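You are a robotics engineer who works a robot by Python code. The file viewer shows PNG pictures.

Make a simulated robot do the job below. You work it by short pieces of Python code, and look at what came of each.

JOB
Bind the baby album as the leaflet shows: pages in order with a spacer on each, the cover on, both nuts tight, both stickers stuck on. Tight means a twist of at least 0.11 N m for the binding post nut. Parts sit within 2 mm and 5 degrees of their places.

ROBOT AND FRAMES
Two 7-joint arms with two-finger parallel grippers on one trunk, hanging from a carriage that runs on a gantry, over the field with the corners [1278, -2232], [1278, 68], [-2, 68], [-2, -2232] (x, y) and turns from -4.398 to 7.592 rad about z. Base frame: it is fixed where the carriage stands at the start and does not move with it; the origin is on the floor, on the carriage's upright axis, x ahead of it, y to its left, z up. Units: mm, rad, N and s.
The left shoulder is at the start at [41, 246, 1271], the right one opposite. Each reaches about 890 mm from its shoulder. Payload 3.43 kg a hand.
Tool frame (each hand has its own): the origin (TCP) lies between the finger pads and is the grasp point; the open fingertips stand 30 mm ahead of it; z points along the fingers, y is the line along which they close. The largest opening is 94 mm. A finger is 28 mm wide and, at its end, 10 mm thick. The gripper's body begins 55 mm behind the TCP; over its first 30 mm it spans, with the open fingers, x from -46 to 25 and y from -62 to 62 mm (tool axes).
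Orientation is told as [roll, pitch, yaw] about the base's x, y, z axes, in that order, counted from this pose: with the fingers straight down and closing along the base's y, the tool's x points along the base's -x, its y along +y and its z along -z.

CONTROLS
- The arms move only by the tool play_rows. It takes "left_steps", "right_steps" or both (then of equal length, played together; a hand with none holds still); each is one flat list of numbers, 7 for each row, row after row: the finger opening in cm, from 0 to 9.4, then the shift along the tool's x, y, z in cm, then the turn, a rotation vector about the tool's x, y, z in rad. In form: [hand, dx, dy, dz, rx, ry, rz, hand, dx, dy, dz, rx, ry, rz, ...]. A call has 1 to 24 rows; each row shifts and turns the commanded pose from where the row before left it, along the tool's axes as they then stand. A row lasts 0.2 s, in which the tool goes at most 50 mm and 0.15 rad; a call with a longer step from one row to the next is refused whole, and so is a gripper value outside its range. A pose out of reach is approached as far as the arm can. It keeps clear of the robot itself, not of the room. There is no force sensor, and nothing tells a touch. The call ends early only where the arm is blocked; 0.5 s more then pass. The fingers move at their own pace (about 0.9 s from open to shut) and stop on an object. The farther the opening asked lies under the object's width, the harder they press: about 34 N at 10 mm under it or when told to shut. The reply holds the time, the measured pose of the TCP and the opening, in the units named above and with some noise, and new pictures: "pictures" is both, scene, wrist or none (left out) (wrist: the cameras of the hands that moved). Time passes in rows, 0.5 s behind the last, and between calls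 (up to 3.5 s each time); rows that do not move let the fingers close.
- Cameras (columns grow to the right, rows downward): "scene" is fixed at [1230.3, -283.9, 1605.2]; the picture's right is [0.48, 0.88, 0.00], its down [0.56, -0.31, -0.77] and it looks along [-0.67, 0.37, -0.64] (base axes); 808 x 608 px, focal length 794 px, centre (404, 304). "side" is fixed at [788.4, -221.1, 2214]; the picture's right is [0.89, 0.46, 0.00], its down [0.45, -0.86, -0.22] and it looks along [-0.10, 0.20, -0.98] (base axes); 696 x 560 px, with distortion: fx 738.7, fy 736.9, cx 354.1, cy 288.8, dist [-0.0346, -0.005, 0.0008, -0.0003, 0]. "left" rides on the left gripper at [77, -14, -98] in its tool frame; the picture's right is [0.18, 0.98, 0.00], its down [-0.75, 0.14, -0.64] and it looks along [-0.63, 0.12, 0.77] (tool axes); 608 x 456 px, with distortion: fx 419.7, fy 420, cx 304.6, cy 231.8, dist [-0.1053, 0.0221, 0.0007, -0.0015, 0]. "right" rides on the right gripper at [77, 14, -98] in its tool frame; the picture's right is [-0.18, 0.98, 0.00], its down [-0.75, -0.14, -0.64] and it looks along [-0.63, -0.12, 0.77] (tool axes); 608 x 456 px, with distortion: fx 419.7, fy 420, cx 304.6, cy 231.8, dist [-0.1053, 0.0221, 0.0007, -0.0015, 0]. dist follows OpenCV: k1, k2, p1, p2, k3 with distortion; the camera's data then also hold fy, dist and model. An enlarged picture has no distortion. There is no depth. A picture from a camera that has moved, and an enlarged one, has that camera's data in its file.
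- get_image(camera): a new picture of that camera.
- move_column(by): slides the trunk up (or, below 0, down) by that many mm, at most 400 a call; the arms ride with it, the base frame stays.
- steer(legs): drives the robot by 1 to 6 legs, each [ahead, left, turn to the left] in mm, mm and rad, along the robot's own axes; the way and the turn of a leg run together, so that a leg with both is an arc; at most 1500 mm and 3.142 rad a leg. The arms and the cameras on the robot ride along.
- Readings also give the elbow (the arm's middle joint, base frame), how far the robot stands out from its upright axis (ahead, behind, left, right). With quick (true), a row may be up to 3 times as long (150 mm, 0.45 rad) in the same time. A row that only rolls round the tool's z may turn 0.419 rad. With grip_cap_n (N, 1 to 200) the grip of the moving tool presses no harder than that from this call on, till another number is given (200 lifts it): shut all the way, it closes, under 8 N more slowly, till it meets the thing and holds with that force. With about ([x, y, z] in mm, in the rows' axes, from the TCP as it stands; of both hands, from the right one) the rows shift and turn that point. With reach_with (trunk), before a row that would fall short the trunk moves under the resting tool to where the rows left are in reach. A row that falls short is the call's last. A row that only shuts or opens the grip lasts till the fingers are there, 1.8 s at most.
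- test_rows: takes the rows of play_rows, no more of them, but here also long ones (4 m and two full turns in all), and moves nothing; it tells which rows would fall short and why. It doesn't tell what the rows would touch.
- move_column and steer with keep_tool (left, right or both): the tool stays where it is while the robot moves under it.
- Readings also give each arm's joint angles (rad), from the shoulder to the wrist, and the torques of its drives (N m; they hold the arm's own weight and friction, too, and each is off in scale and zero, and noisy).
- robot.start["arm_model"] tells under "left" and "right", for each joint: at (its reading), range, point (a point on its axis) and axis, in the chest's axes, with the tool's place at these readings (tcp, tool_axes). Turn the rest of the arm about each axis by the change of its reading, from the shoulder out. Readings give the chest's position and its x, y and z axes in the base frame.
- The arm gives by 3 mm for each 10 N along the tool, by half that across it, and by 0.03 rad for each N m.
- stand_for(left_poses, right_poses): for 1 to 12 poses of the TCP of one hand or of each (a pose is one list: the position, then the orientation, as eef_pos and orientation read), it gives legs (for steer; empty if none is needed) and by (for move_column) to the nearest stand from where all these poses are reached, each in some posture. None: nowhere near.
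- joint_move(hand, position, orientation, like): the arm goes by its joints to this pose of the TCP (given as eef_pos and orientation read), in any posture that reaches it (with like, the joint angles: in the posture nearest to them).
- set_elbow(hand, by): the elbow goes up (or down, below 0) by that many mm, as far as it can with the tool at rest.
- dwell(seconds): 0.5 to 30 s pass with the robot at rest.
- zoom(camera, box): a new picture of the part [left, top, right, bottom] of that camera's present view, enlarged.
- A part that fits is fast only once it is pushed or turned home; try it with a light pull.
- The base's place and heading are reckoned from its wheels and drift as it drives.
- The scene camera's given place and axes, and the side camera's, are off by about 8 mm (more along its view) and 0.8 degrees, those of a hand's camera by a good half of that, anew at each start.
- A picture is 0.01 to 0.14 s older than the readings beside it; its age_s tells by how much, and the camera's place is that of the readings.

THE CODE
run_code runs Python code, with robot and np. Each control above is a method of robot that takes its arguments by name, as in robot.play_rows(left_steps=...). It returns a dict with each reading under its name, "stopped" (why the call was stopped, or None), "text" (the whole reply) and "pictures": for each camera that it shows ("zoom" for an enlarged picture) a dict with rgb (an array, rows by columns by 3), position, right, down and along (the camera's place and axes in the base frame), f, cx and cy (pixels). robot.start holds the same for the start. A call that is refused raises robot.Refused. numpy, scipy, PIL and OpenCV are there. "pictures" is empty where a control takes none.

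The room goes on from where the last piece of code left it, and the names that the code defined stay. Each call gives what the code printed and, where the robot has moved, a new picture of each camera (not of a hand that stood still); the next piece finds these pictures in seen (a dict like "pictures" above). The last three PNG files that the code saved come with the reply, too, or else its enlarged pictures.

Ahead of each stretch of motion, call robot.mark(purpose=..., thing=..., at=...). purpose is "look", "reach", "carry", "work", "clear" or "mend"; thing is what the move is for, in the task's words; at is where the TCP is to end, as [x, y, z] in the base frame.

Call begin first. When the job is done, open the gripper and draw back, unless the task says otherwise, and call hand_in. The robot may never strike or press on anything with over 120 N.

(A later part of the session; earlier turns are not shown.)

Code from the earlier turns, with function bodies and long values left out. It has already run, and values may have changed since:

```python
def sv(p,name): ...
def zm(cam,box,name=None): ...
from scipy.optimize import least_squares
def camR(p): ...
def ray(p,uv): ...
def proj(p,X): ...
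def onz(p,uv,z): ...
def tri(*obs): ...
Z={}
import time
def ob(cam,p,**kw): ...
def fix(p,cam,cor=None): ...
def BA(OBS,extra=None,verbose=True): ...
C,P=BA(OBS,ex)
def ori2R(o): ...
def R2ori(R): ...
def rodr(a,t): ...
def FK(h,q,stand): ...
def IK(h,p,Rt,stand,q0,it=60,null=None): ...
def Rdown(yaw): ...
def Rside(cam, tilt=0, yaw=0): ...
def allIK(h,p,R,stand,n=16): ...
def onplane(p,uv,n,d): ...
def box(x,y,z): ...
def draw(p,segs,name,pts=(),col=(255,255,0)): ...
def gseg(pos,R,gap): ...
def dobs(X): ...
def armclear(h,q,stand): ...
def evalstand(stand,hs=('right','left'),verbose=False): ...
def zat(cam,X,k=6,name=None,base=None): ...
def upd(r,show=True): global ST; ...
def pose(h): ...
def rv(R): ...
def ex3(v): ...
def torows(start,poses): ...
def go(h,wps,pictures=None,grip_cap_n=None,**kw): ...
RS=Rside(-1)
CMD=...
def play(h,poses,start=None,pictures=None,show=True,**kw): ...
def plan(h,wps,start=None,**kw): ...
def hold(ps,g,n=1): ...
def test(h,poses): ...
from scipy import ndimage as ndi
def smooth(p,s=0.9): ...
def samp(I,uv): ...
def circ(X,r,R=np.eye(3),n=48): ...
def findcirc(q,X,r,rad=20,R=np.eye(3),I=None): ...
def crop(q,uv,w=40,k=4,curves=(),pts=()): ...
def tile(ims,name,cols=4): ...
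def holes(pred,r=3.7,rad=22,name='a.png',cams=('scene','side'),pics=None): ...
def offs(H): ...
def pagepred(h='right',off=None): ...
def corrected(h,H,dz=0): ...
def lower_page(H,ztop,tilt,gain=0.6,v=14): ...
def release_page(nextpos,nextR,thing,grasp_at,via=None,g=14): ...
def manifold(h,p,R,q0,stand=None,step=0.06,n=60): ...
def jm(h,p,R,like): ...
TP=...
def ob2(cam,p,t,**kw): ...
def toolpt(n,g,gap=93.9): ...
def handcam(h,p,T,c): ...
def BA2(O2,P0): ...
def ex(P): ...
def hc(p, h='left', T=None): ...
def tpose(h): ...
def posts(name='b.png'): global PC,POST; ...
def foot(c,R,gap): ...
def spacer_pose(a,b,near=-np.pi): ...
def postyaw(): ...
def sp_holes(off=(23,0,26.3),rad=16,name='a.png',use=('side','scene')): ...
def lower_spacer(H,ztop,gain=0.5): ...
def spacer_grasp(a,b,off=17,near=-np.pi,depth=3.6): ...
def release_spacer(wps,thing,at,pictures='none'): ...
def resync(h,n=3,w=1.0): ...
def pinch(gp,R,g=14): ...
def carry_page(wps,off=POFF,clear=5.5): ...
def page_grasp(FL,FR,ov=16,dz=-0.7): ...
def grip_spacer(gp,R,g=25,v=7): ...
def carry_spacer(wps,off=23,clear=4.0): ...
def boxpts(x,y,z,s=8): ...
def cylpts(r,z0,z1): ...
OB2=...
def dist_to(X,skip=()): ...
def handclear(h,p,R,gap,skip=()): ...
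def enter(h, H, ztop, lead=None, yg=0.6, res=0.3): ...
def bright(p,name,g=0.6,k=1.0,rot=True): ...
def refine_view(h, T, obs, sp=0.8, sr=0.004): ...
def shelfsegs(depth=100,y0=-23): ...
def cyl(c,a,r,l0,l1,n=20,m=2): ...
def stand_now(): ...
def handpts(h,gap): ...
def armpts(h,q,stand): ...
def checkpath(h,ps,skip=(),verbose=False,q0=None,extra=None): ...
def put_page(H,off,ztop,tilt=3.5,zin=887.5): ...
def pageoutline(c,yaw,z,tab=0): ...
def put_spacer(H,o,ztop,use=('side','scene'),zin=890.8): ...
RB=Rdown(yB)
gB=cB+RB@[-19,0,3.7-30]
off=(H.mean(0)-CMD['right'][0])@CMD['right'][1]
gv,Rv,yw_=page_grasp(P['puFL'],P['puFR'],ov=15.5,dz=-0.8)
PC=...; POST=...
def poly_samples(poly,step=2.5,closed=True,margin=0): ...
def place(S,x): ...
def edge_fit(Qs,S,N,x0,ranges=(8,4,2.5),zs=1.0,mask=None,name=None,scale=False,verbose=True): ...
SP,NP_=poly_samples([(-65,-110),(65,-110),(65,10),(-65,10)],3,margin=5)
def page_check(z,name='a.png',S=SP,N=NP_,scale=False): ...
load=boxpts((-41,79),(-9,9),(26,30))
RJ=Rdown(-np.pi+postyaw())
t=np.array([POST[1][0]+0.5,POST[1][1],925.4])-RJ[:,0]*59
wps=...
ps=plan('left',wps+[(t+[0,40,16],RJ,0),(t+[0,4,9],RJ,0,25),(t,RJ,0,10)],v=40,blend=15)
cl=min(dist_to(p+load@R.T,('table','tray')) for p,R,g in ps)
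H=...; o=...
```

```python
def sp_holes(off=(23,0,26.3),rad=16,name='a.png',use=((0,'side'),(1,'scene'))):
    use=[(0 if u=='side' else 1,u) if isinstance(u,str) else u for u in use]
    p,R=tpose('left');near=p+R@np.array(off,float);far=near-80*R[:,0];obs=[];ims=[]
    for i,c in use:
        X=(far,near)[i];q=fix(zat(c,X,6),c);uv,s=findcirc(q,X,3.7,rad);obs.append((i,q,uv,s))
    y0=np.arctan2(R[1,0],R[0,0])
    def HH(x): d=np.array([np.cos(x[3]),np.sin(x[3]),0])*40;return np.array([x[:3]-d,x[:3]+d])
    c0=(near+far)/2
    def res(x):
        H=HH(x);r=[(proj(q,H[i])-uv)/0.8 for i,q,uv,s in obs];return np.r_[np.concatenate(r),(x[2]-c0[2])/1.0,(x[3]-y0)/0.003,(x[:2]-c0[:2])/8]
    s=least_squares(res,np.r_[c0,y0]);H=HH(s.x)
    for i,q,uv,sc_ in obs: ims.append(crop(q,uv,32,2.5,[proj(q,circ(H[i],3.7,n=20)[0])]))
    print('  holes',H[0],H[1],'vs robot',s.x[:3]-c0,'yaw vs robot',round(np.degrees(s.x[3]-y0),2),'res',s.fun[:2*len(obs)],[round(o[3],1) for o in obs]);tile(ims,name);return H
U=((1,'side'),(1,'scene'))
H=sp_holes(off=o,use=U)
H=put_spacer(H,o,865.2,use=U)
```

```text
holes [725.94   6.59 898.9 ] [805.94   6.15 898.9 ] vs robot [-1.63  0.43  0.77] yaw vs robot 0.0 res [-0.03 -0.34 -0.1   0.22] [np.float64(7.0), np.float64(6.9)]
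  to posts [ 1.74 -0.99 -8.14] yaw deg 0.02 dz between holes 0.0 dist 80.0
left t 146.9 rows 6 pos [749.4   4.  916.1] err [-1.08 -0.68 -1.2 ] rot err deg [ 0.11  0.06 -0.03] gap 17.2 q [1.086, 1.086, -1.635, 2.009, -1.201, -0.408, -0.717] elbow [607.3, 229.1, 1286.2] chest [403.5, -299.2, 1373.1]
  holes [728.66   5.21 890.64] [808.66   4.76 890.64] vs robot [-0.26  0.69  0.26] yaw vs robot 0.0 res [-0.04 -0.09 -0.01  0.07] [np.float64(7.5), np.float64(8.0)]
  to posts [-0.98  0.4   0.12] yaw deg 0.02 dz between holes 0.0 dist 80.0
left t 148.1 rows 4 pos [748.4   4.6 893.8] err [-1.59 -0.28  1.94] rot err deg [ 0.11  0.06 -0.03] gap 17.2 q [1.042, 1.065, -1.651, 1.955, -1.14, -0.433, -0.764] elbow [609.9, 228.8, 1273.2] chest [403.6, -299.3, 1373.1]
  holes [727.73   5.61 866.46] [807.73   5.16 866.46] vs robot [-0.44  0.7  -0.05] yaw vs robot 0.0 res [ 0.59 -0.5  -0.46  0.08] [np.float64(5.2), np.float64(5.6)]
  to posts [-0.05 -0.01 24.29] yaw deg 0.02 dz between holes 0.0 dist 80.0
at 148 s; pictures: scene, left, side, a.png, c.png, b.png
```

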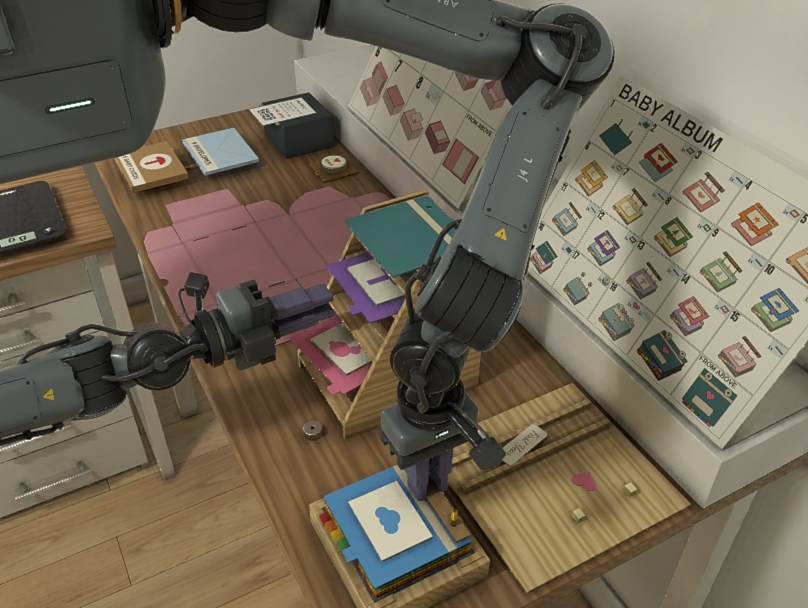

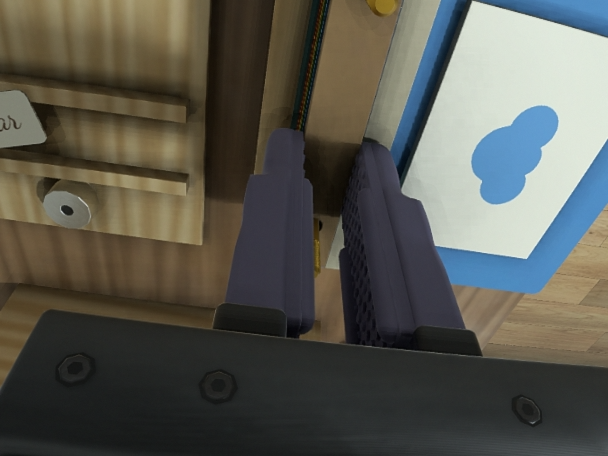

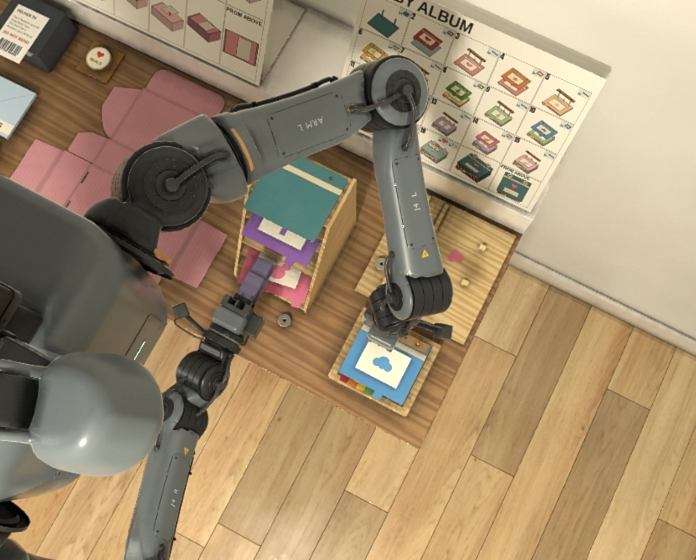

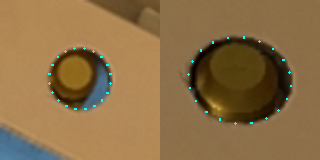

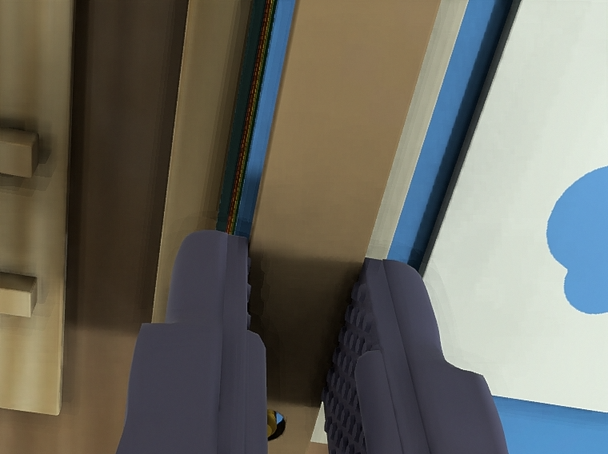

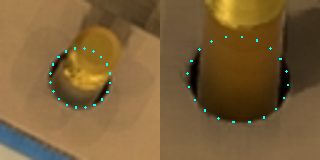

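```python
def sdf_pts(X,skip=()):
    d=np.full(len(X),1e9)
    for k,(lo,hi) in OB2.items():
        if k in skip: continue
        lo=np.array(lo,np.float32);hi=np.array(hi,np.float32);dd=np.linalg.norm(np.maximum(np.maximum(lo-X,X-hi),0),axis=1);ins=np.minimum(X-lo,hi-X).min(1);d=np.minimum(d,np.where(ins>0,-ins,dd))
    n=np.array([0,-0.865,0.502]);s=(X-[0,323.4,900.7])@n;t=(X-[0,323.4,900.7])@[0,0.502,0.865]
    e=np.sqrt(np.maximum(np.maximum(-t-14,t-305),0)**2+np.maximum(np.maximum(X[:,0]-886,np.minimum(466-X[:,0],X[:,0]-314)),0)**2)
    return np.minimum(d,np.where((s<0)&(e==0),s,np.sqrt(np.maximum(s,0)**2+e**2)))
# fill the staircase so that nothing slips between shelves in the model
for i in range(7): OB2['fill%d'%i]=((438,-9+15.55*i,825+30.1*i),(586,69+15.55*i,852+30.1*i))
OB2['cover']=((446,50,1035),(580,175,1039))
gx,gy_,gz=np.arange(380,701,2.5),np.arange(20,481,2.5),np.arange(790,1201,2.5)
t0=time.time();GG=np.array(np.meshgrid(gx,gy_,gz,indexing='ij'),np.float32).reshape(3,-1).T
SD=sdf_pts(GG,('table','jig','wall')).reshape(len(gx),len(gy_),len(gz)).astype(np.float32);del GG;print(time.time()-t0)
def sdq(X): return ndi.map_coordinates(SD,((X-[380,20,790])/2.5).T,order=1,mode='nearest')
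HP0=handpts('left',0);TIP=np.array([[a,b,30] for a in(-14,14) for b in(-10,10)],float)
BODY=np.concatenate([v for k,v in HP0.items() if k not in('tips',)]);ALLP=np.concatenate(list(HP0.values()))
def hookpose(xc,yc,lean,spin,side=0,z=800.2):
    R=rodr([0,1,0],side)@rodr([1,0,0],-lean)@Rdown(-np.pi/2+spin);W=TIP@R.T
    w=np.exp(-(W[:,2]-W[:,2].min())/1.0);low=(W*w[:,None]).sum(0)/w.sum()
    return np.array([xc-low[0],yc-low[1],z-W[:,2].min()]),R
def hclear(p,R):
    return min(sdq(p+ALLP@R.T).min(),(p+BODY@R.T)[:,2].min()-799.5,sdq((p-190*R[:,2])[None])[0]-48)
for spin in [0,-20,-40,-60,-90]:
    print('spin',spin)
    for yc in [88,100,120,140,160,180,200,220]:
        b=max((hclear(*hookpose(xc,yc,np.radians(l),np.radians(spin))),l,xc) for l in range(0,66,3) for xc in (490,498,506,514,522))
        print('   y',yc,'clear %.1f lean %d x %d'%b,end=';')
    print()
```

```text
5.135545492172241
spin 0
   y 88 clear 2.5 lean 54 x 522;   y 100 clear 13.4 lean 51 x 522;   y 120 clear 23.3 lean 45 x 514;   y 140 clear 17.5 lean 30 x 514;   y 160 clear 6.9 lean 24 x 522;   y 180 clear 9.4 lean 18 x 522;   y 200 clear 8.2 lean 12 x 522;   y 220 clear 6.1 lean 6 x 522;
spin -20
   y 88 clear -0.3 lean 54 x 522;   y 100 clear 10.2 lean 51 x 514;   y 120 clear 18.7 lean 48 x 506;   y 140 clear 16.6 lean 33 x 506;   y 160 clear 9.0 lean 24 x 514;   y 180 clear 10.0 lean 18 x 522;   y 200 clear 6.9 lean 12 x 522;   y 220 clear 5.8 lean 6 x 522;
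spin -40
   y 88 clear 0.3 lean 57 x 522;   y 100 clear 10.8 lean 54 x 522;   y 120 clear 19.7 lean 48 x 514;   y 140 clear 20.1 lean 36 x 514;   y 160 clear 13.2 lean 24 x 514;   y 180 clear 11.1 lean 21 x 522;   y 200 clear 10.7 lean 15 x 522;   y 220 clear 8.8 lean 9 x 522;
spin -60
   y 88 clear 3.3 lean 60 x 522;   y 100 clear 12.6 lean 54 x 522;   y 120 clear 18.9 lean 48 x 522;   y 140 clear 22.8 lean 39 x 522;   y 160 clear 23.8 lean 30 x 522;   y 180 clear 21.9 lean 21 x 522;   y 200 clear 20.9 lean 18 x 522;   y 220 clear 18.9 lean 12 x 522;
spin -90
   y 88 clear 9.6 lean 57 x 522;   y 100 clear 15.9 lean 51 x 522;   y 120 clear 19.9 lean 42 x 522;   y 140 clear 23.6 lean 36 x 522;   y 160 clear 26.9 lean 27 x 522;   y 180 clear 27.9 lean 24 x 522;   y 200 clear 29.6 lean 18 x 522;   y 220 clear 31.0 lean 12 x 522;
at 148 s; pictures: none, as the robot has not moved
```

```python
SP90=np.radians(-90)
for yc,z in [(86,800.3),(88,800.3),(88,806.5),(100,807),(120,808),(140,810),(160,812)]:
    b=sorted([(round(hclear(*hookpose(xc,yc,np.radians(l),np.radians(sp),np.radians(sd_),z)),1),l,xc,sp,sd_) for l in range(24,68,2) for xc in (514,518,522) for sp in (-90,-80) for sd_ in (0,)],reverse=True);print(yc,z,b[:3])
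def leanof(yc): return np.radians(np.interp(yc,[86,100,120,140,160,180,200,220,235],[59,53,44,37,29,23,16,8,3]))
def hk(yc,z,xc=518): return hookpose(xc,yc,leanof(yc),SP90,0,z)
p,R=CMD['left'];st_=(np.array([p[0],p[1],930.]),R);RV=Rdown(-np.pi)
wpsH=[((745,70,945),RV,12),((690,235,915),RV,0),((600,254,880),RV,0)]+[(*hk(235,822,530),0)]+[(*hk(y,z),0,22) for y,z in [(200,815),(180,813),(160,812),(140,810),(120,808),(100,807),(88,806.5)]]
ps=plan('left',wpsH,start=st_,v=42,blend=12);print(len(ps));q=checkpath('left',ps,skip=('table',));print(test('left',ps))
```

```text
86 800.3 [(np.float32(8.0), 58, 522, -90, 0), (np.float32(8.0), 58, 518, -90, 0), (np.float32(8.0), 58, 514, -90, 0)]
88 800.3 [(np.float32(9.4), 56, 522, -90, 0), (np.float32(9.4), 56, 518, -90, 0), (np.float32(9.2), 54, 522, -90, 0)]
88 806.5 [(np.float32(8.4), 58, 522, -90, 0), (np.float32(8.4), 58, 518, -90, 0), (np.float32(8.4), 58, 514, -90, 0)]
100 807 [(np.float32(18.3), 54, 522, -90, 0), (np.float32(17.8), 54, 518, -90, 0), (np.float32(17.2), 52, 522, -90, 0)]
120 808 [(np.float32(25.5), 46, 522, -90, 0), (np.float32(24.6), 46, 518, -90, 0), (np.float32(24.0), 48, 522, -80, 0)]
140 810 [(np.float64(31.8), 40, 522, -90, 0), (np.float64(31.8), 40, 518, -90, 0), (np.float32(30.5), 38, 522, -90, 0)]
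160 812 [(np.float64(36.2), 34, 522, -90, 0), (np.float32(35.7), 32, 522, -90, 0), (np.float64(35.4), 36, 522, -90, 0)]
20
margin 0.24 q end [ 0.62  1.39 -2.12  1.51  0.07  0.92 -1.39] {'tips': (8.4, 'shelf0', 19), 'fingers': (19.0, 'shelf1', 19), 'body': (17.1, 'wallR5', 10), 'flange': (30.2, 'wallR10', 9), 'camera': (12.4, 'wallR3', 19), 'bracket': (24.1, 'wallR3', 19), 'j6': (17.5, 'ledge', 19), 'j5': (38.6, 'leaflet', 19), 'fore': (54.2, 'leaflet', 19), 'elbow': (151.0, 'wall', 12)}
every row is in reach
at 148 s; pictures: scene, side
```

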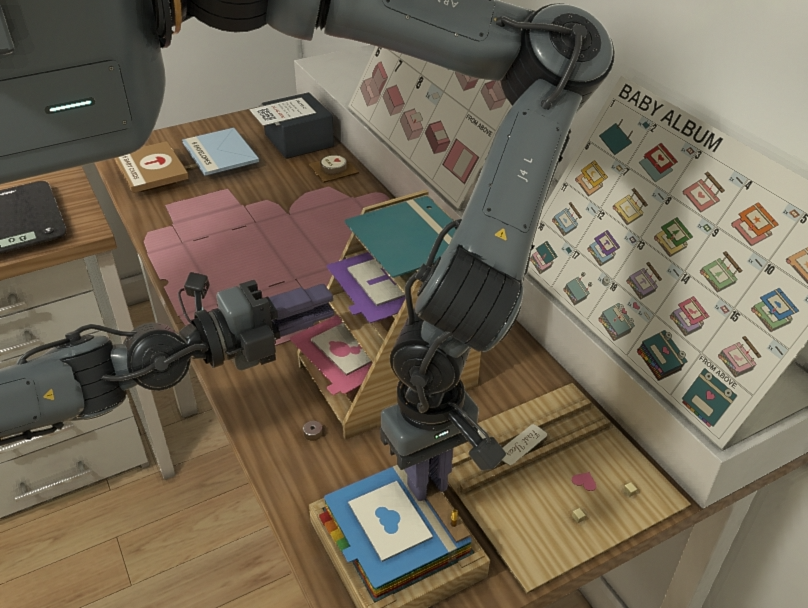

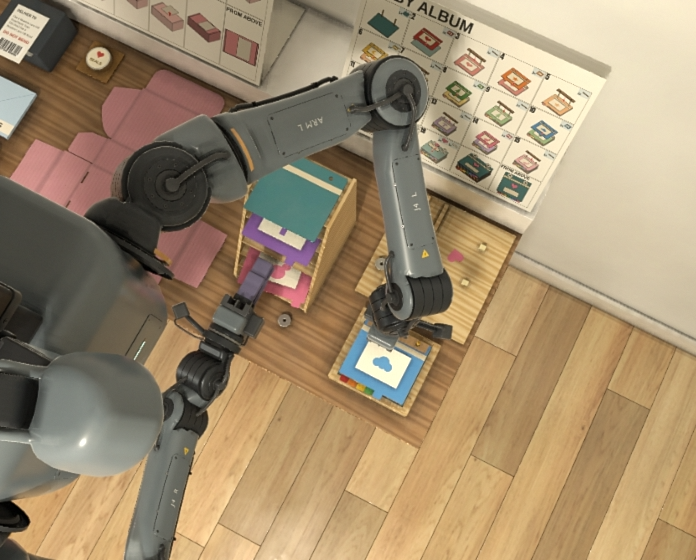

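```python
wpsH=[((745,70,945),RV,12),((690,235,915),RV,0),((600,254,880),RV,0)]+[(*hk(235,822,530),0)]+[(*hk(y,z),0,22) for y,z in [(200,815),(180,813),(160,812),(140,810)]]
r=release_spacer(wpsH,'spacer under the rack',hk(87,800.3)[0])
TP['left',9]=tpose('left');Z['l9']=robot.get_image(camera='left')['pictures']['left']
def spoutline(a,b):
    u=(b-a)/np.linalg.norm(b-a);n=np.array([-u[1],u[0],0]);c=(a+b)/2;W=[c+u*s*60+n*t*9 for s,t in [(-1,-1),(1,-1),(1,1),(-1,1)]];return list(zip(W,W[1:]+W[:1]))
s7a,s7b=np.array([475.3,112.7,803.2]),np.array([553.9,97.5,803.2])
q=hc(Z['l9']);q['rgb']=255*(np.asarray(q['rgb'])/255.)**0.7
draw(q,spoutline(s7a,s7b)+[(np.array([438,69,825.]),np.array([586,69,825.])),(np.array([438,84.5,852.]),np.array([586,84.5,852.]))],'a.png',[s7a,s7b])
Pn=posts('b.png');POST=Pn;PC=POST.mean(0)
```

```text
left t 150.0 rows 5 pos [748.4   6.9 927.1] err [-1.59  2.02  1.69] rot err deg [ 0.11 -0.06 -0.03] gap 23.8 q [1.112, 1.1, -1.642, 2.03, -1.216, -0.396, -0.703] elbow [609.5, 232.5, 1288.7] chest [404.2, -299.1, 1375.8]
every row is in reach
left t 153.7 rows 17 pos [517.4 149.  839.3] err [-0.6  -1.07 -0.68] rot err deg [ 0.16 -0.   -0.15] gap 0.2 q [0.682, 1.59, -2.016, 1.738, -0.22, 0.496, -1.538] elbow [450.4, 288.1, 1344.2] chest [403.5, -298.8, 1371.8]
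  post [727.94   5.65 891.  ] [0.0, 0.0] moved [0.15 0.06 0.2 ]
  post [807.72   5.25 890.93] [0.0, 0.0] moved [0.14 0.08 0.22]
at 154 s; pictures: scene, left, side, a.png, b.png
```

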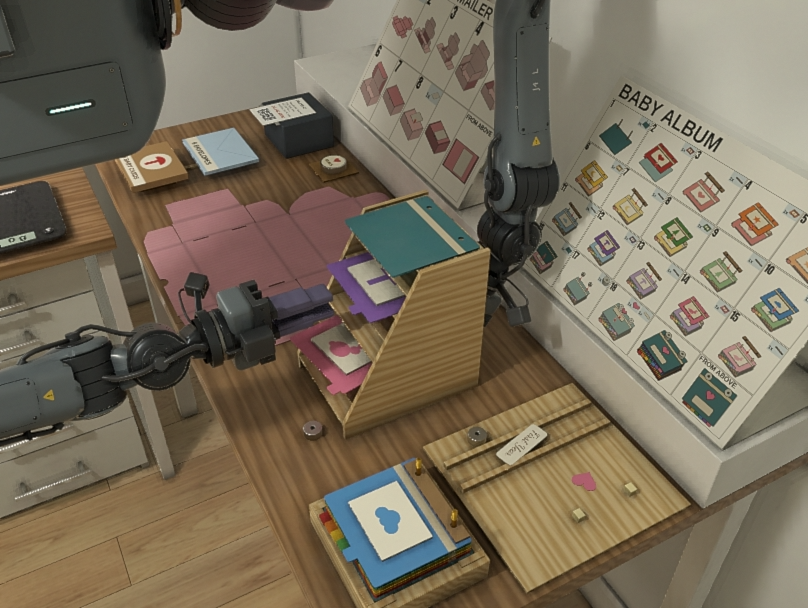

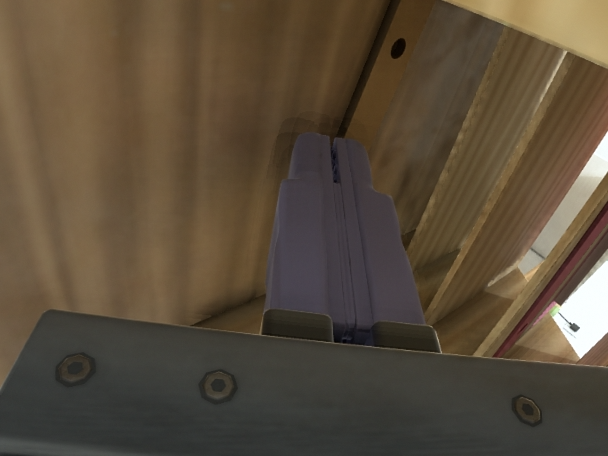

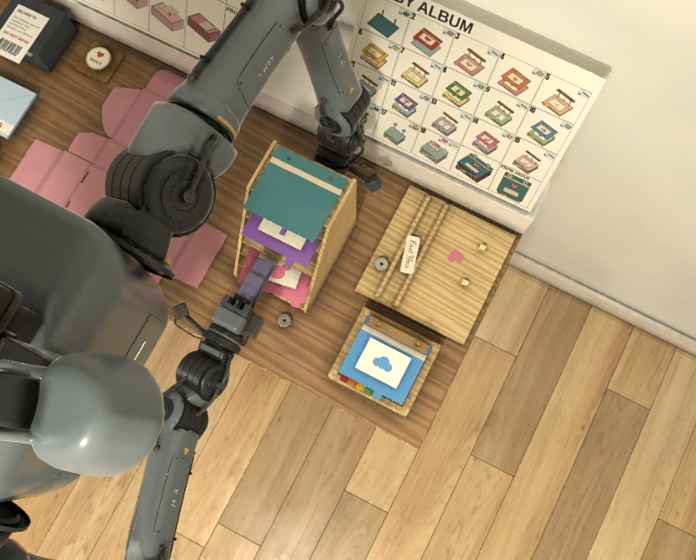

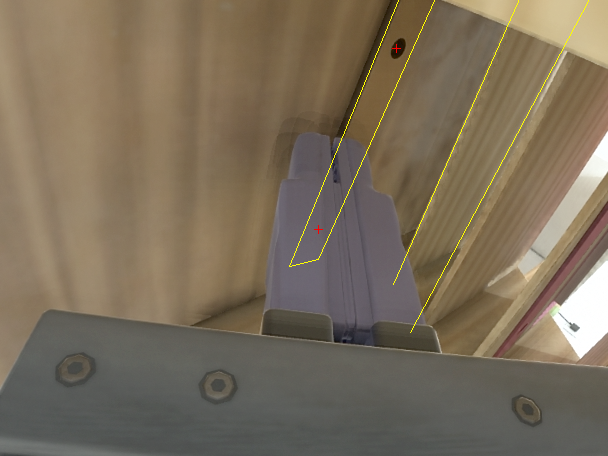

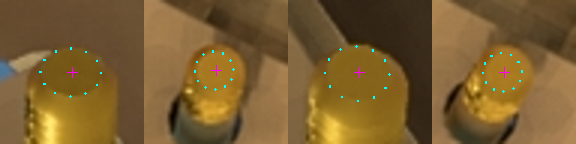

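```python
CUR='purple page'
r=pinch(gv+[0,0,0.3],Rv)
zat('scene',gv+[0,20,0],6,'c.png')
if r['right_finger_gap']<2:
    off=np.array([0,0.8,124.3])
    r=carry_page([(gv+[0,-18,1.8],Rv,0,22),(gv+[0,-125,2.5],Rv,0,34),((675,-130,960),RS,0)],off=off)
    H=holes(pagepred(off=off),rad=30);offs(H);off=(H.mean(0)-CMD['right'][0])@CMD['right'][1];print(off)
```

```text
right t 155.5 rows 5 pos [512.6   5.7 976.5] err [-0.05 -0.3   0.14] rot err deg [ 0.13 -0.11 -0.29] gap 0.4 q [0.515, -0.005, -2.026, 1.538, 0.456, 0.026, 2.101] elbow [596.5, -517.1, 1073.5] chest [404.2, -299.5, 1374.7]
right t 158.8 rows 14 pos [ 766.2 -117.8  895.3] err [-1.    1.05 -1.86] rot err deg [-0.1  -0.06  0.  ] gap 0.4 q [0.728, 0.162, -1.89, 1.11, 0.38, 0.593, 2.468] elbow [661.4, -568.5, 1114.1] chest [403.9, -298.3, 1373.2]
  hole [725.88   7.02 895.93] [0.0, 0.0] [np.float64(6.1), np.float64(8.5)]
  hole [805.69   7.1  895.89] [0.0, 0.0] [np.float64(6.8), np.float64(8.3)]
  to posts [ 2.04 -1.61 -4.95] yaw deg -0.34 dz between holes -0.04 dist 79.82
[  2.05  -1.25 125.9 ]
at 159 s; pictures: scene, right, side, c.png, a.png
```

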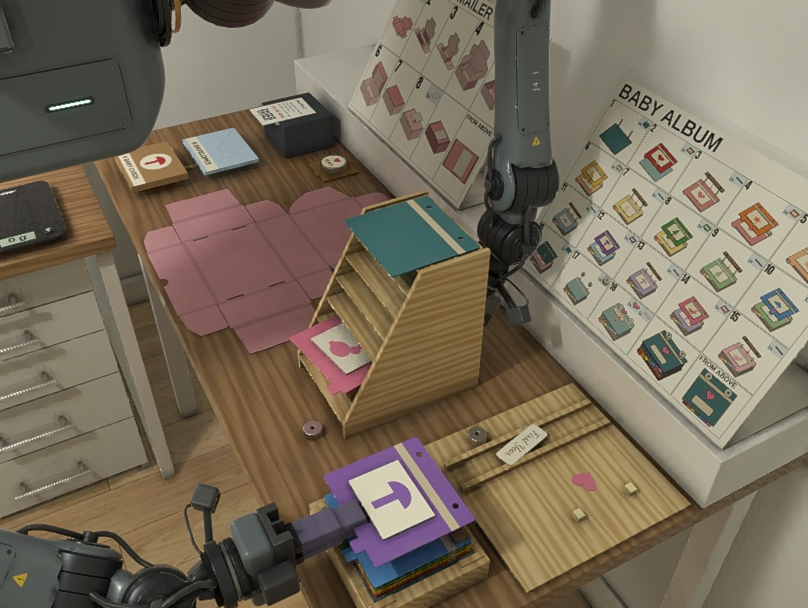

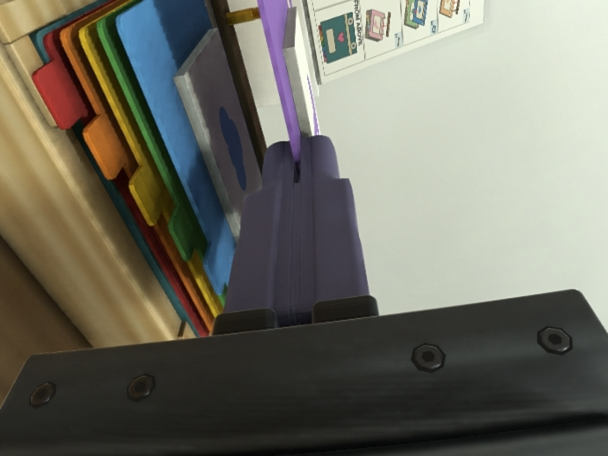

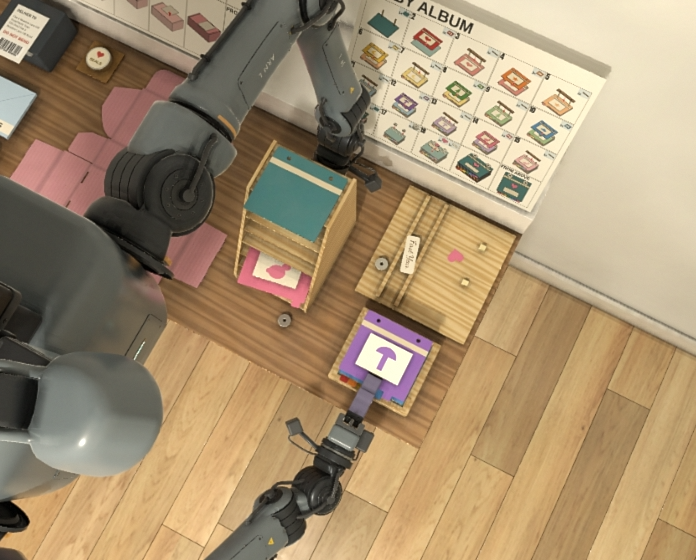

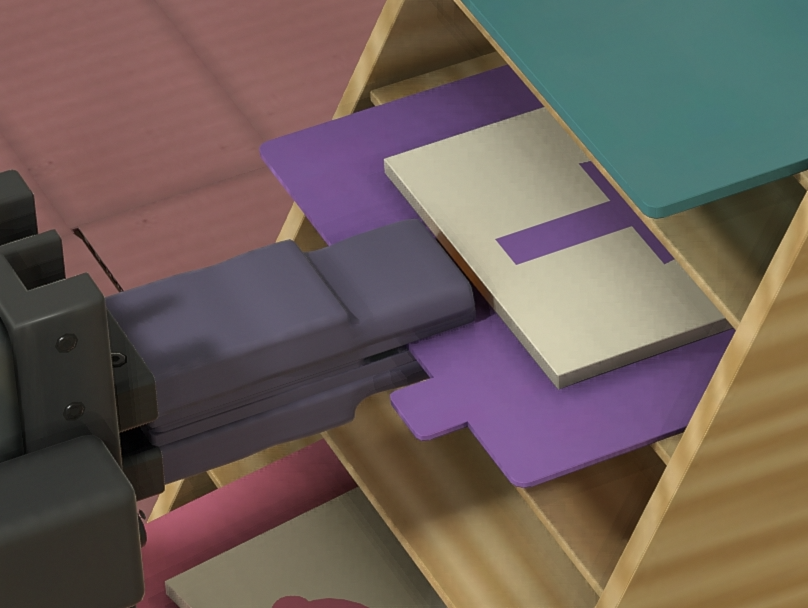

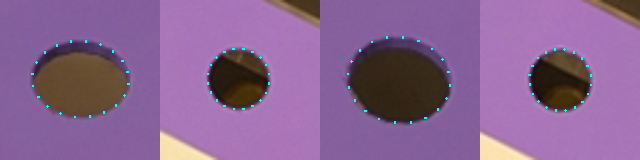

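```python
Sp,Np=poly_samples([(-65,-85),(-65,-110),(46,-110),(46,-122),(62,-122),(62,-110)],2,closed=False,margin=2.5)
yw0=np.radians(9.3);c0=np.r_[(P['pinkFL']+rodr([0,0,1],yw0)@[64,109.5,0])[:2],886.5,yw0]
xp=edge_fit([fix(zat(c,(525,-30,886),6),c) for c in('scene','side')],Sp,Np,c0,name='c.png')
Rp=Rside(-1,0,xp[3]);gk=place(np.array([[0,-110+15.5-30]]),xp)[0]-[0,0,0.8];print(gk)
H=put_page(H,off,869.3)
if abs(H[:,2].mean()-869.3)<2.5:
    r=release_page(gk-Rp[:,2]*40,Rp,'pink page',gk.round(),via=[((590,-160,884),Rp,14)])
    Pn=posts('a.png');POST=Pn;PC=POST.mean(0)
    x=page_check(866.2,'b.png')
```

```text
fit [508.    72.21 885.74] yaw 9.33 scale [1.0, 1.0] n [51, 62] med res 0.19
[528.18 -50.65 884.94]
  to posts [ 2.04 -1.61 -4.95] yaw deg -0.34 dz between holes -0.04 dist 79.82
right t 160.2 rows 6 pos [ 766.9 -119.8  888.8] err [-1.59  0.43  0.05] rot err deg [ 0.7  -0.01 -0.08] gap 0.5 q [0.703, 0.154, -1.878, 1.072, 0.393, 0.627, 2.463] elbow [657.3, -564.6, 1108.1] chest [403.9, -298.1, 1373.3]
  hole [727.08   4.03 892.13] [0.0, 0.0] [np.float64(7.4), np.float64(8.7)]
  hole [806.9    3.63 891.84] [0.0, 0.0] [np.float64(6.9), np.float64(8.7)]
  to posts [ 0.84  1.62 -1.02] yaw deg 0.0 dz between holes -0.29 dist 79.82
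at 160 s; pictures: scene, right, side, c.png, a.png
```

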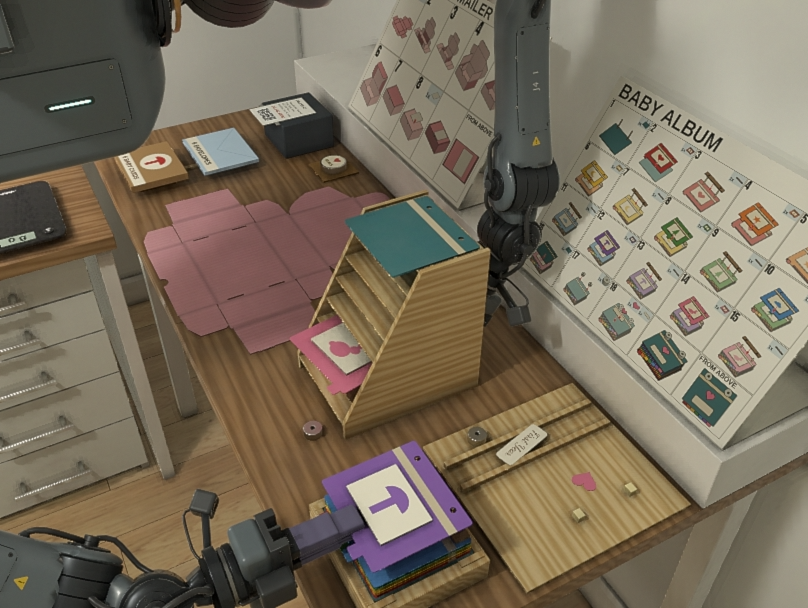

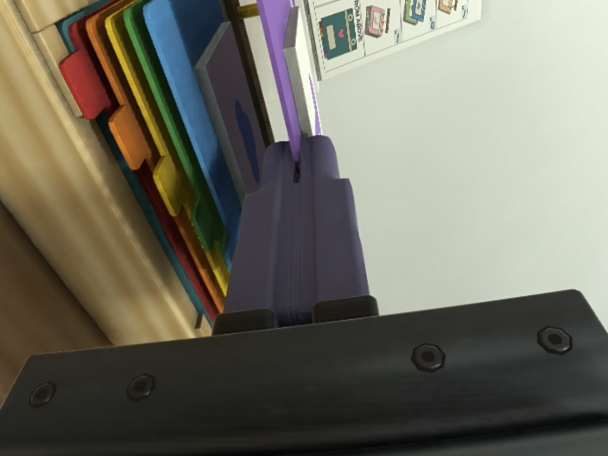

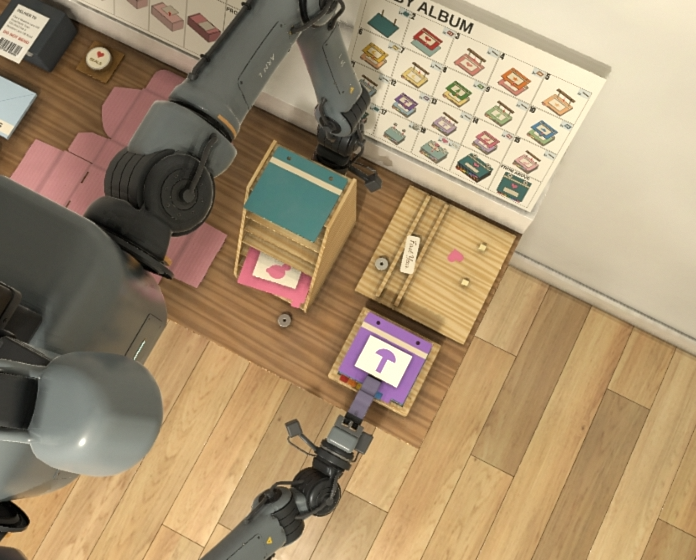

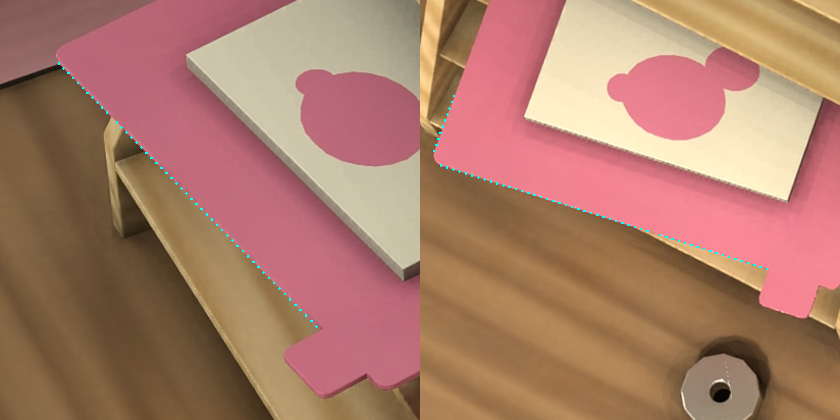

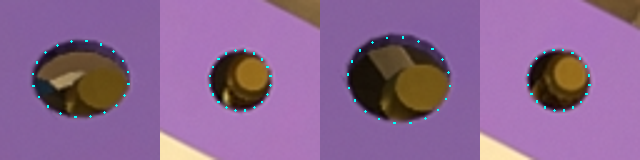

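```python
p,R=CMD['right'];d=np.array([0.7,1.4,0])
r=play('right',[(p+d*0.5+[0,0,1],R,0),(p+d+[0,0,0.5],R,0),(p+d,R,0)],pictures='none')
H=holes(pagepred(off=off),rad=22);d,_=offs(H)
```

```text
right t 161.3 rows 3 pos [ 767.  -119.   887.6] err [-2.19 -0.17 -1.15] rot err deg [-0.04  0.12 -0.19] gap 0.4 q [0.709, 0.152, -1.88, 1.075, 0.384, 0.613, 2.463] elbow [655.3, -567.3, 1111.8] chest [404.0, -298.3, 1373.2]
  hole [728.11   5.96 888.49] [0.1, 0.1] [np.float64(6.7), np.float64(8.4)]
  hole [807.9    5.31 888.41] [0.0, 0.0] [np.float64(7.0), np.float64(8.7)]
  to posts [-0.18 -0.18  2.51] yaw deg 0.18 dz between holes -0.08 dist 79.79
at 161 s; pictures: scene, side, a.png
```

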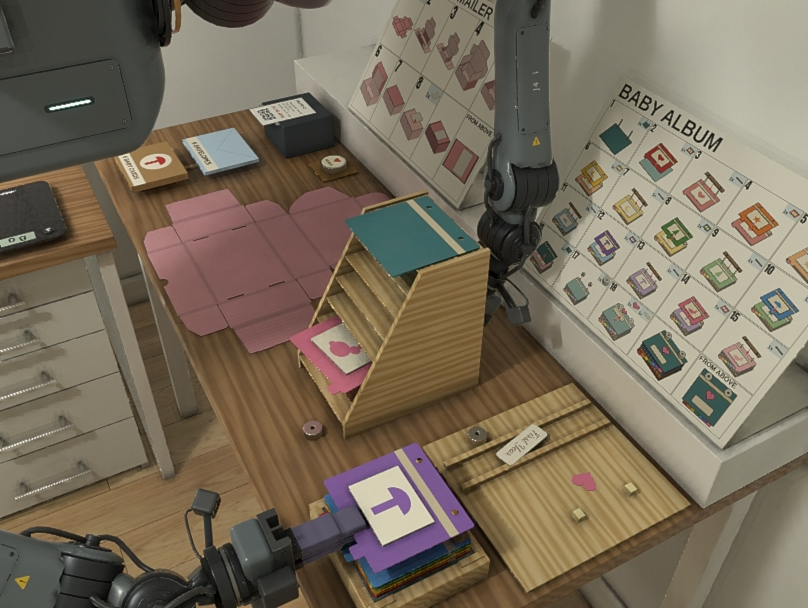

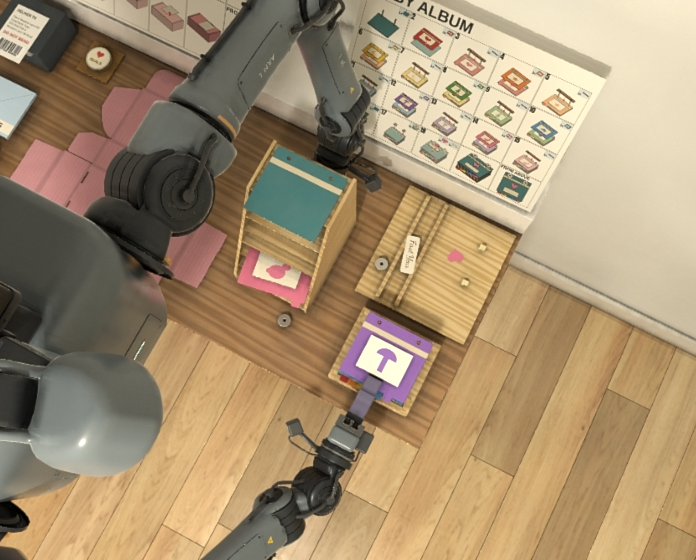

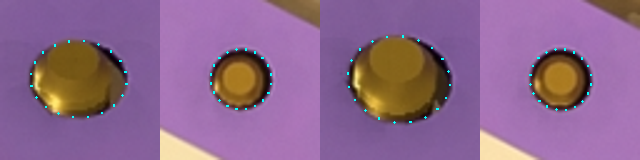

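```python
off=(H.mean(0)-CMD['right'][0])@CMD['right'][1]
play('right',lower_page(H,869.5,np.radians(3.5)),pictures='none');H=holes(pagepred(off=off),rad=8,name='b.png');offs(H)
r=release_page(gk-Rp[:,2]*40,Rp,'pink page',gk.round(),via=[((590,-160,884),Rp,14)])
Pn=posts('a.png');POST=Pn;PC=POST.mean(0)
x=page_check(866.2,'b.png')
robot.mark(purpose='reach',thing='spacer under the rack',at=[float(v) for v in hk(86,800.6)[0].round()])
ps=plan('left',[(*hk(y,z),0,16) for y,z in [(120,808.5),(100,807.5),(86,807)]],blend=4,w=0.09);checkpath('left',ps,skip=('table',))
r=play('left',ps,pictures='none')
q=hc(robot.get_image(camera='left')['pictures']['left']);q['rgb']=255*(np.asarray(q['rgb'])/255.)**0.7
draw(q,spoutline(s7a,s7b),'a.png',[s7a,s7b])
```

```text
right t 162.4 rows 4 pos [ 768.2 -119.6  877. ] err [-0.88 -0.91 -0.4 ] rot err deg [-0.04  0.09 -0.25] gap 0.4 q [0.726, 0.152, -1.897, 1.08, 0.346, 0.567, 2.454] elbow [660.6, -571.6, 1114.5] chest [404.0, -298.3, 1373.3]
  hole [727.32   6.92 867.76] [1.1, 1.1] [np.float64(6.2), np.float64(5.7)]
  hole [808.67   4.49 870.17] [0.2, 0.2] [np.float64(6.1), np.float64(5.8)]
  to posts [-0.17 -0.26 22.  ] yaw deg 1.42 dz between holes 2.41 dist 81.43
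right t 164.7 rows 7 pos [ 767.2 -161.5  881.1] err [-1.88 -0.81  1.7 ] rot err deg [-0.15  0.09 -0.25] gap 4.5 q [0.759, 0.264, -1.939, 1.189, 0.386, 0.571, 2.466] elbow [662.1, -607.4, 1126.0] chest [404.0, -298.1, 1373.5]
right t 166.8 rows 9 pos [533.6 -91.3 884.6] err [-1.06 -1.18 -0.34] rot err deg [ 0.19 -0.03 -0.16] gap 13.2 q [0.579, 0.154, -2.121, 1.401, 0.431, 0.4, 2.194] elbow [614.8, -569.4, 1080.7] chest [403.9, -298.4, 1372.8]
  post [728.11   5.51 890.96] [0.0, 0.0] moved [ 0.18 -0.13 -0.04]
  post [807.85   5.18 890.69] [0.0, 0.0] moved [ 0.13 -0.06 -0.25]
  fit [768.26   4.65 865.9 ] yaw -0.32 scale [1.0, 1.0] n [111, 145] med res 0.24
  holes off [ 0.28 -0.7 ] centre off [ 0.2  -0.69] yaw off -0.09
margin 0.51 q end [ 0.56  1.39 -2.05  1.51  0.05  0.93 -1.41] {'tips': (6.7, 'shelf0', 6), 'fingers': (17.5, 'shelf1', 6), 'body': (17.8, 'shelf3', 5), 'flange': (31.8, 'wallR4', 6), 'camera': (11.7, 'wallR3', 6), 'bracket': (23.2, 'wallR3', 6), 'j6': (16.2, 'ledge', 6), 'j5': (37.8, 'leaflet', 6), 'fore': (53.2, 'leaflet', 6), 'elbow': (153.5, 'wall', 0)}
left t 168.6 rows 7 pos [516.4 106.6 831.8] err [-1.6   0.04  0.78] rot err deg [-0.13 -0.17 -0.26] gap 0.2 q [0.651, 1.379, -2.164, 1.508, 0.096, 0.935, -1.384] elbow [486.4, 276.0, 1290.0] chest [404.4, -299.1, 1371.5]
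at 169 s; pictures: scene, right, left, side, b.png, a.png
```

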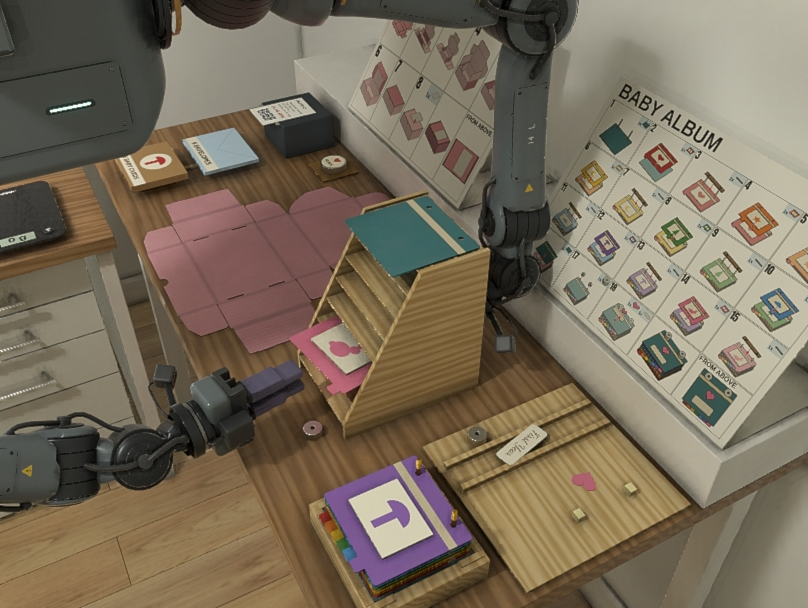

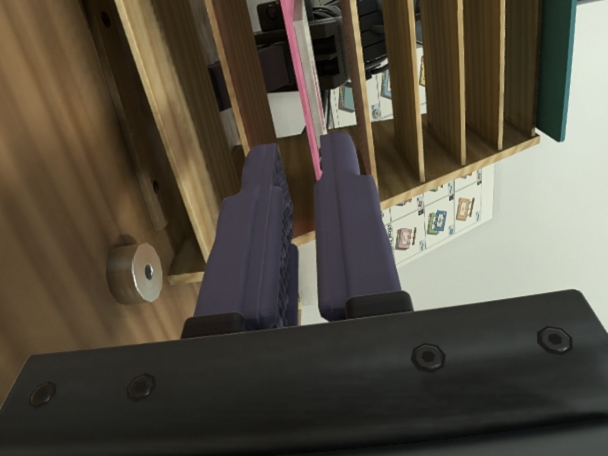

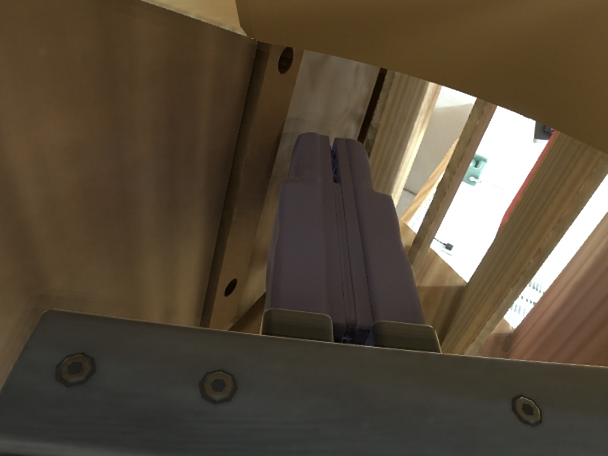

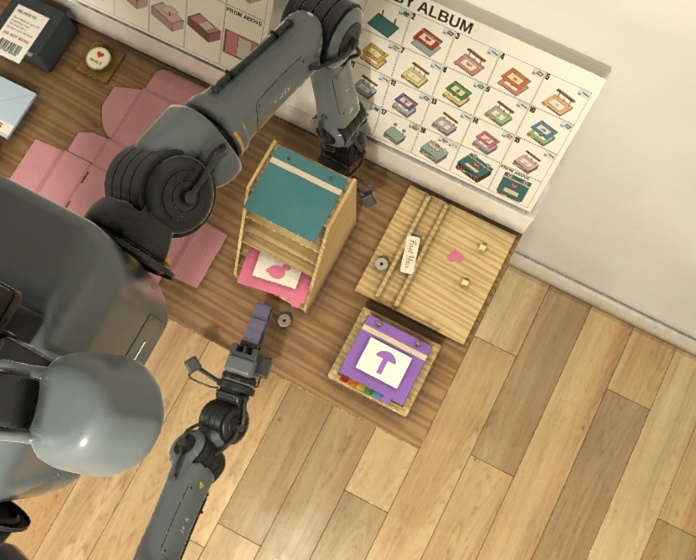

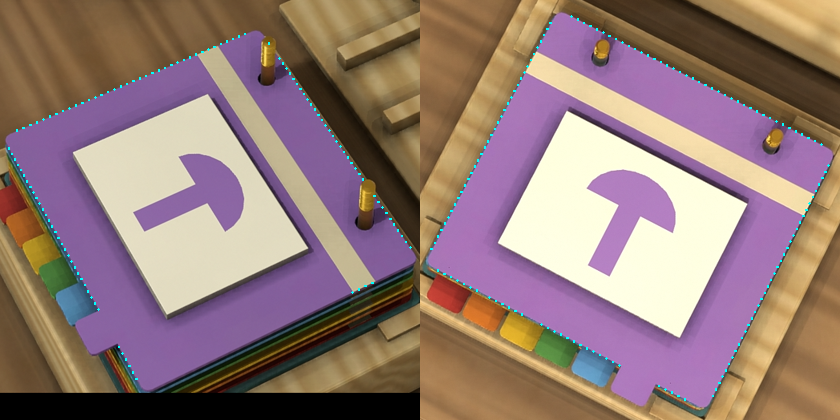

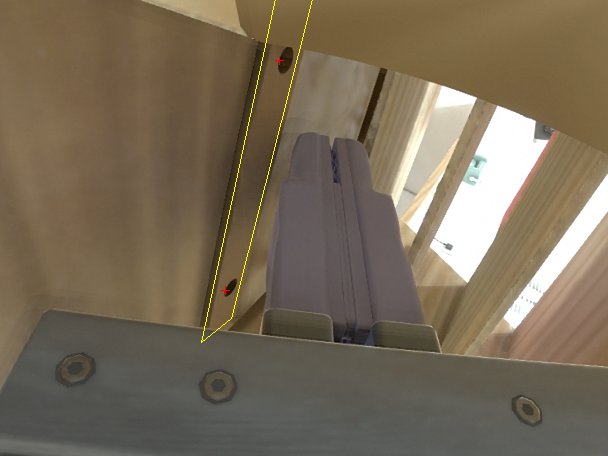

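```python
def zof(yc): return np.interp(yc,[86,140,200,235],[799.6,799.7,800.0,800.3])
robot.mark(purpose='work',thing='spacer under the rack',at=[float(v) for v in hk(228,800.3)[0].round()])
p1=hookpose(517,84.5,leanof(86),SP90,0,799.7)
ps=plan('left',[(*p1,0)],v=4,ease=False)
ps+=plan('left',[(*hk(y,zof(y),517),0,13) for y in (100,120,140,155)],start=p1,blend=2,w=0.08);print(len(ps));checkpath('left',ps,skip=('table',))
r=play('left',ps,pictures='none')
q=hc(robot.get_image(camera='left')['pictures']['left']);q['rgb']=255*(np.asarray(q['rgb'])/255.)**0.7
draw(q,spoutline(np.array([475,166,803.2]),np.array([555,166,803.2])),'a.png')
```

```text
11
margin 0.38 q end [ 0.82  1.6  -2.15  1.75 -0.23  0.38 -1.54] {'tips': (6.1, 'shelf0', 0), 'fingers': (18.7, 'shelf1', 0), 'body': (19.9, 'shelf3', 0), 'flange': (32.0, 'wallR3', 0), 'camera': (9.9, 'wallR2', 1), 'bracket': (21.7, 'wallR3', 1), 'j6': (11.4, 'ledge', 1), 'j5': (34.7, 'leaflet', 1), 'fore': (50.2, 'leaflet', 1), 'elbow': (153.4, 'wall', 10)}
left t 171.1 rows 11 pos [515.9 159.3 830.6] err [-1.1  -2.58 -0.04] rot err deg [-0.11 -0.17 -0.03] gap 0.0 q [0.785, 1.593, -2.119, 1.754, -0.223, 0.382, -1.539] elbow [451.0, 288.3, 1348.6] chest [404.3, -299.3, 1371.5]
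at 171 s; pictures: scene, left, side, a.png
```

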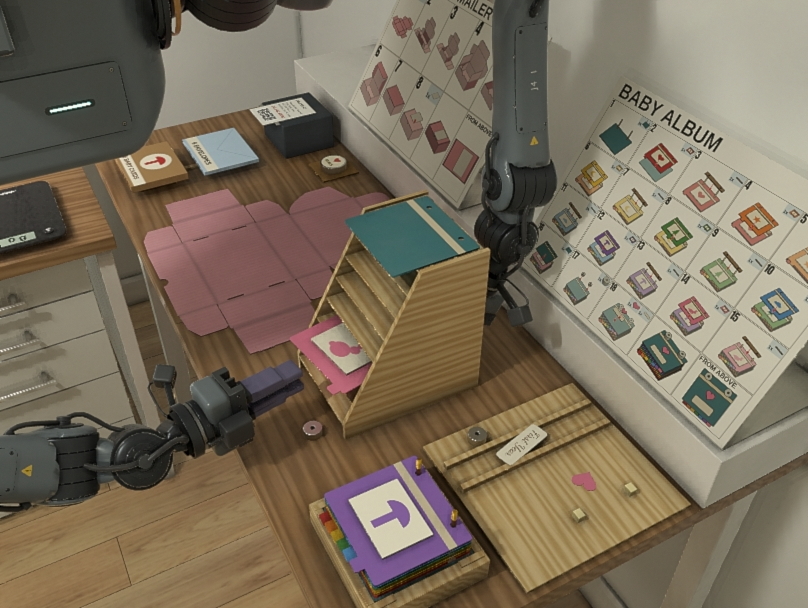

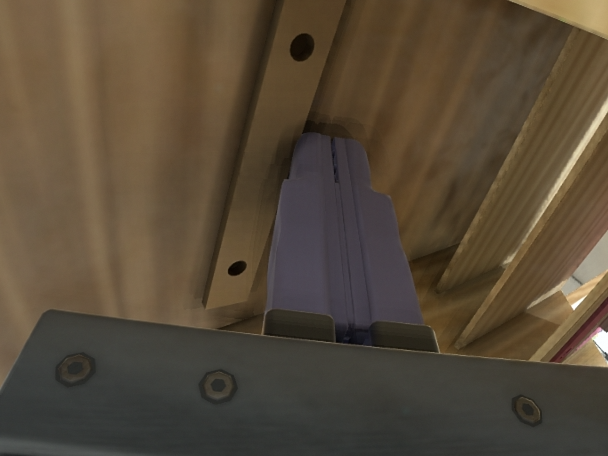

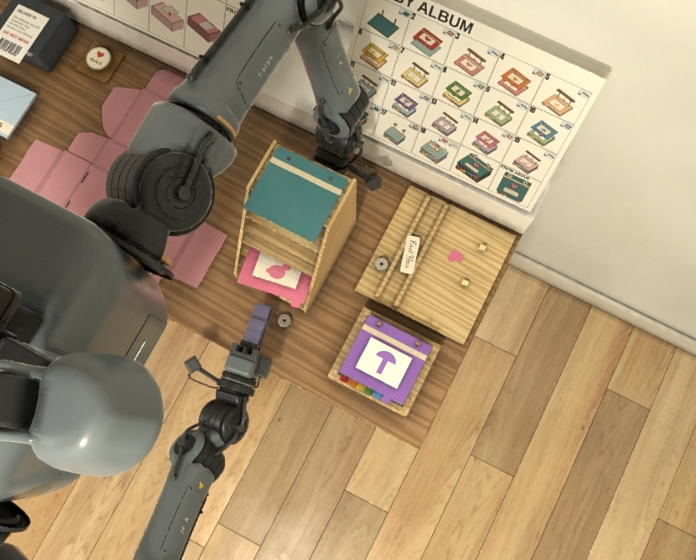

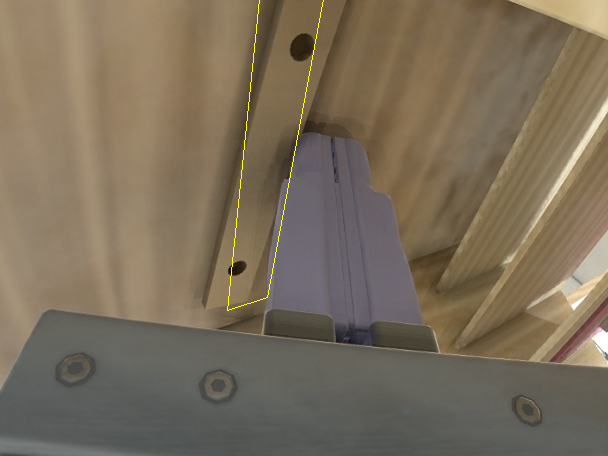

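```python
q=hc(robot.get_image(camera='left')['pictures']['left']);a,b=onz(q,(237,268),803.2),onz(q,(302,47),803.2);print(a,b,np.linalg.norm(a-b))
ps=plan('left',[(*hk(y,zof(y),517),0,16) for y in (180,200,220,231)],blend=2,w=0.09)
r=play('left',ps,pictures='none')
q=hc(robot.get_image(camera='left')['pictures']['left']);sv(q,'a.png')
```

```text
[478.8  172.92 803.2 ] [557.58 161.05 803.2 ] 79.67426005797591
left t 173.0 rows 8 pos [516.3 227.4 831.9] err [-0.7   0.5   0.96] rot err deg [ 0.04  0.17 -0.21] gap 0.1 q [0.78, 1.677, -2.047, 1.876, -0.314, -0.14, -1.55] elbow [431.0, 286.5, 1367.8] chest [404.5, -299.0, 1371.5]
at 173 s; pictures: scene, left, side, a.png
```

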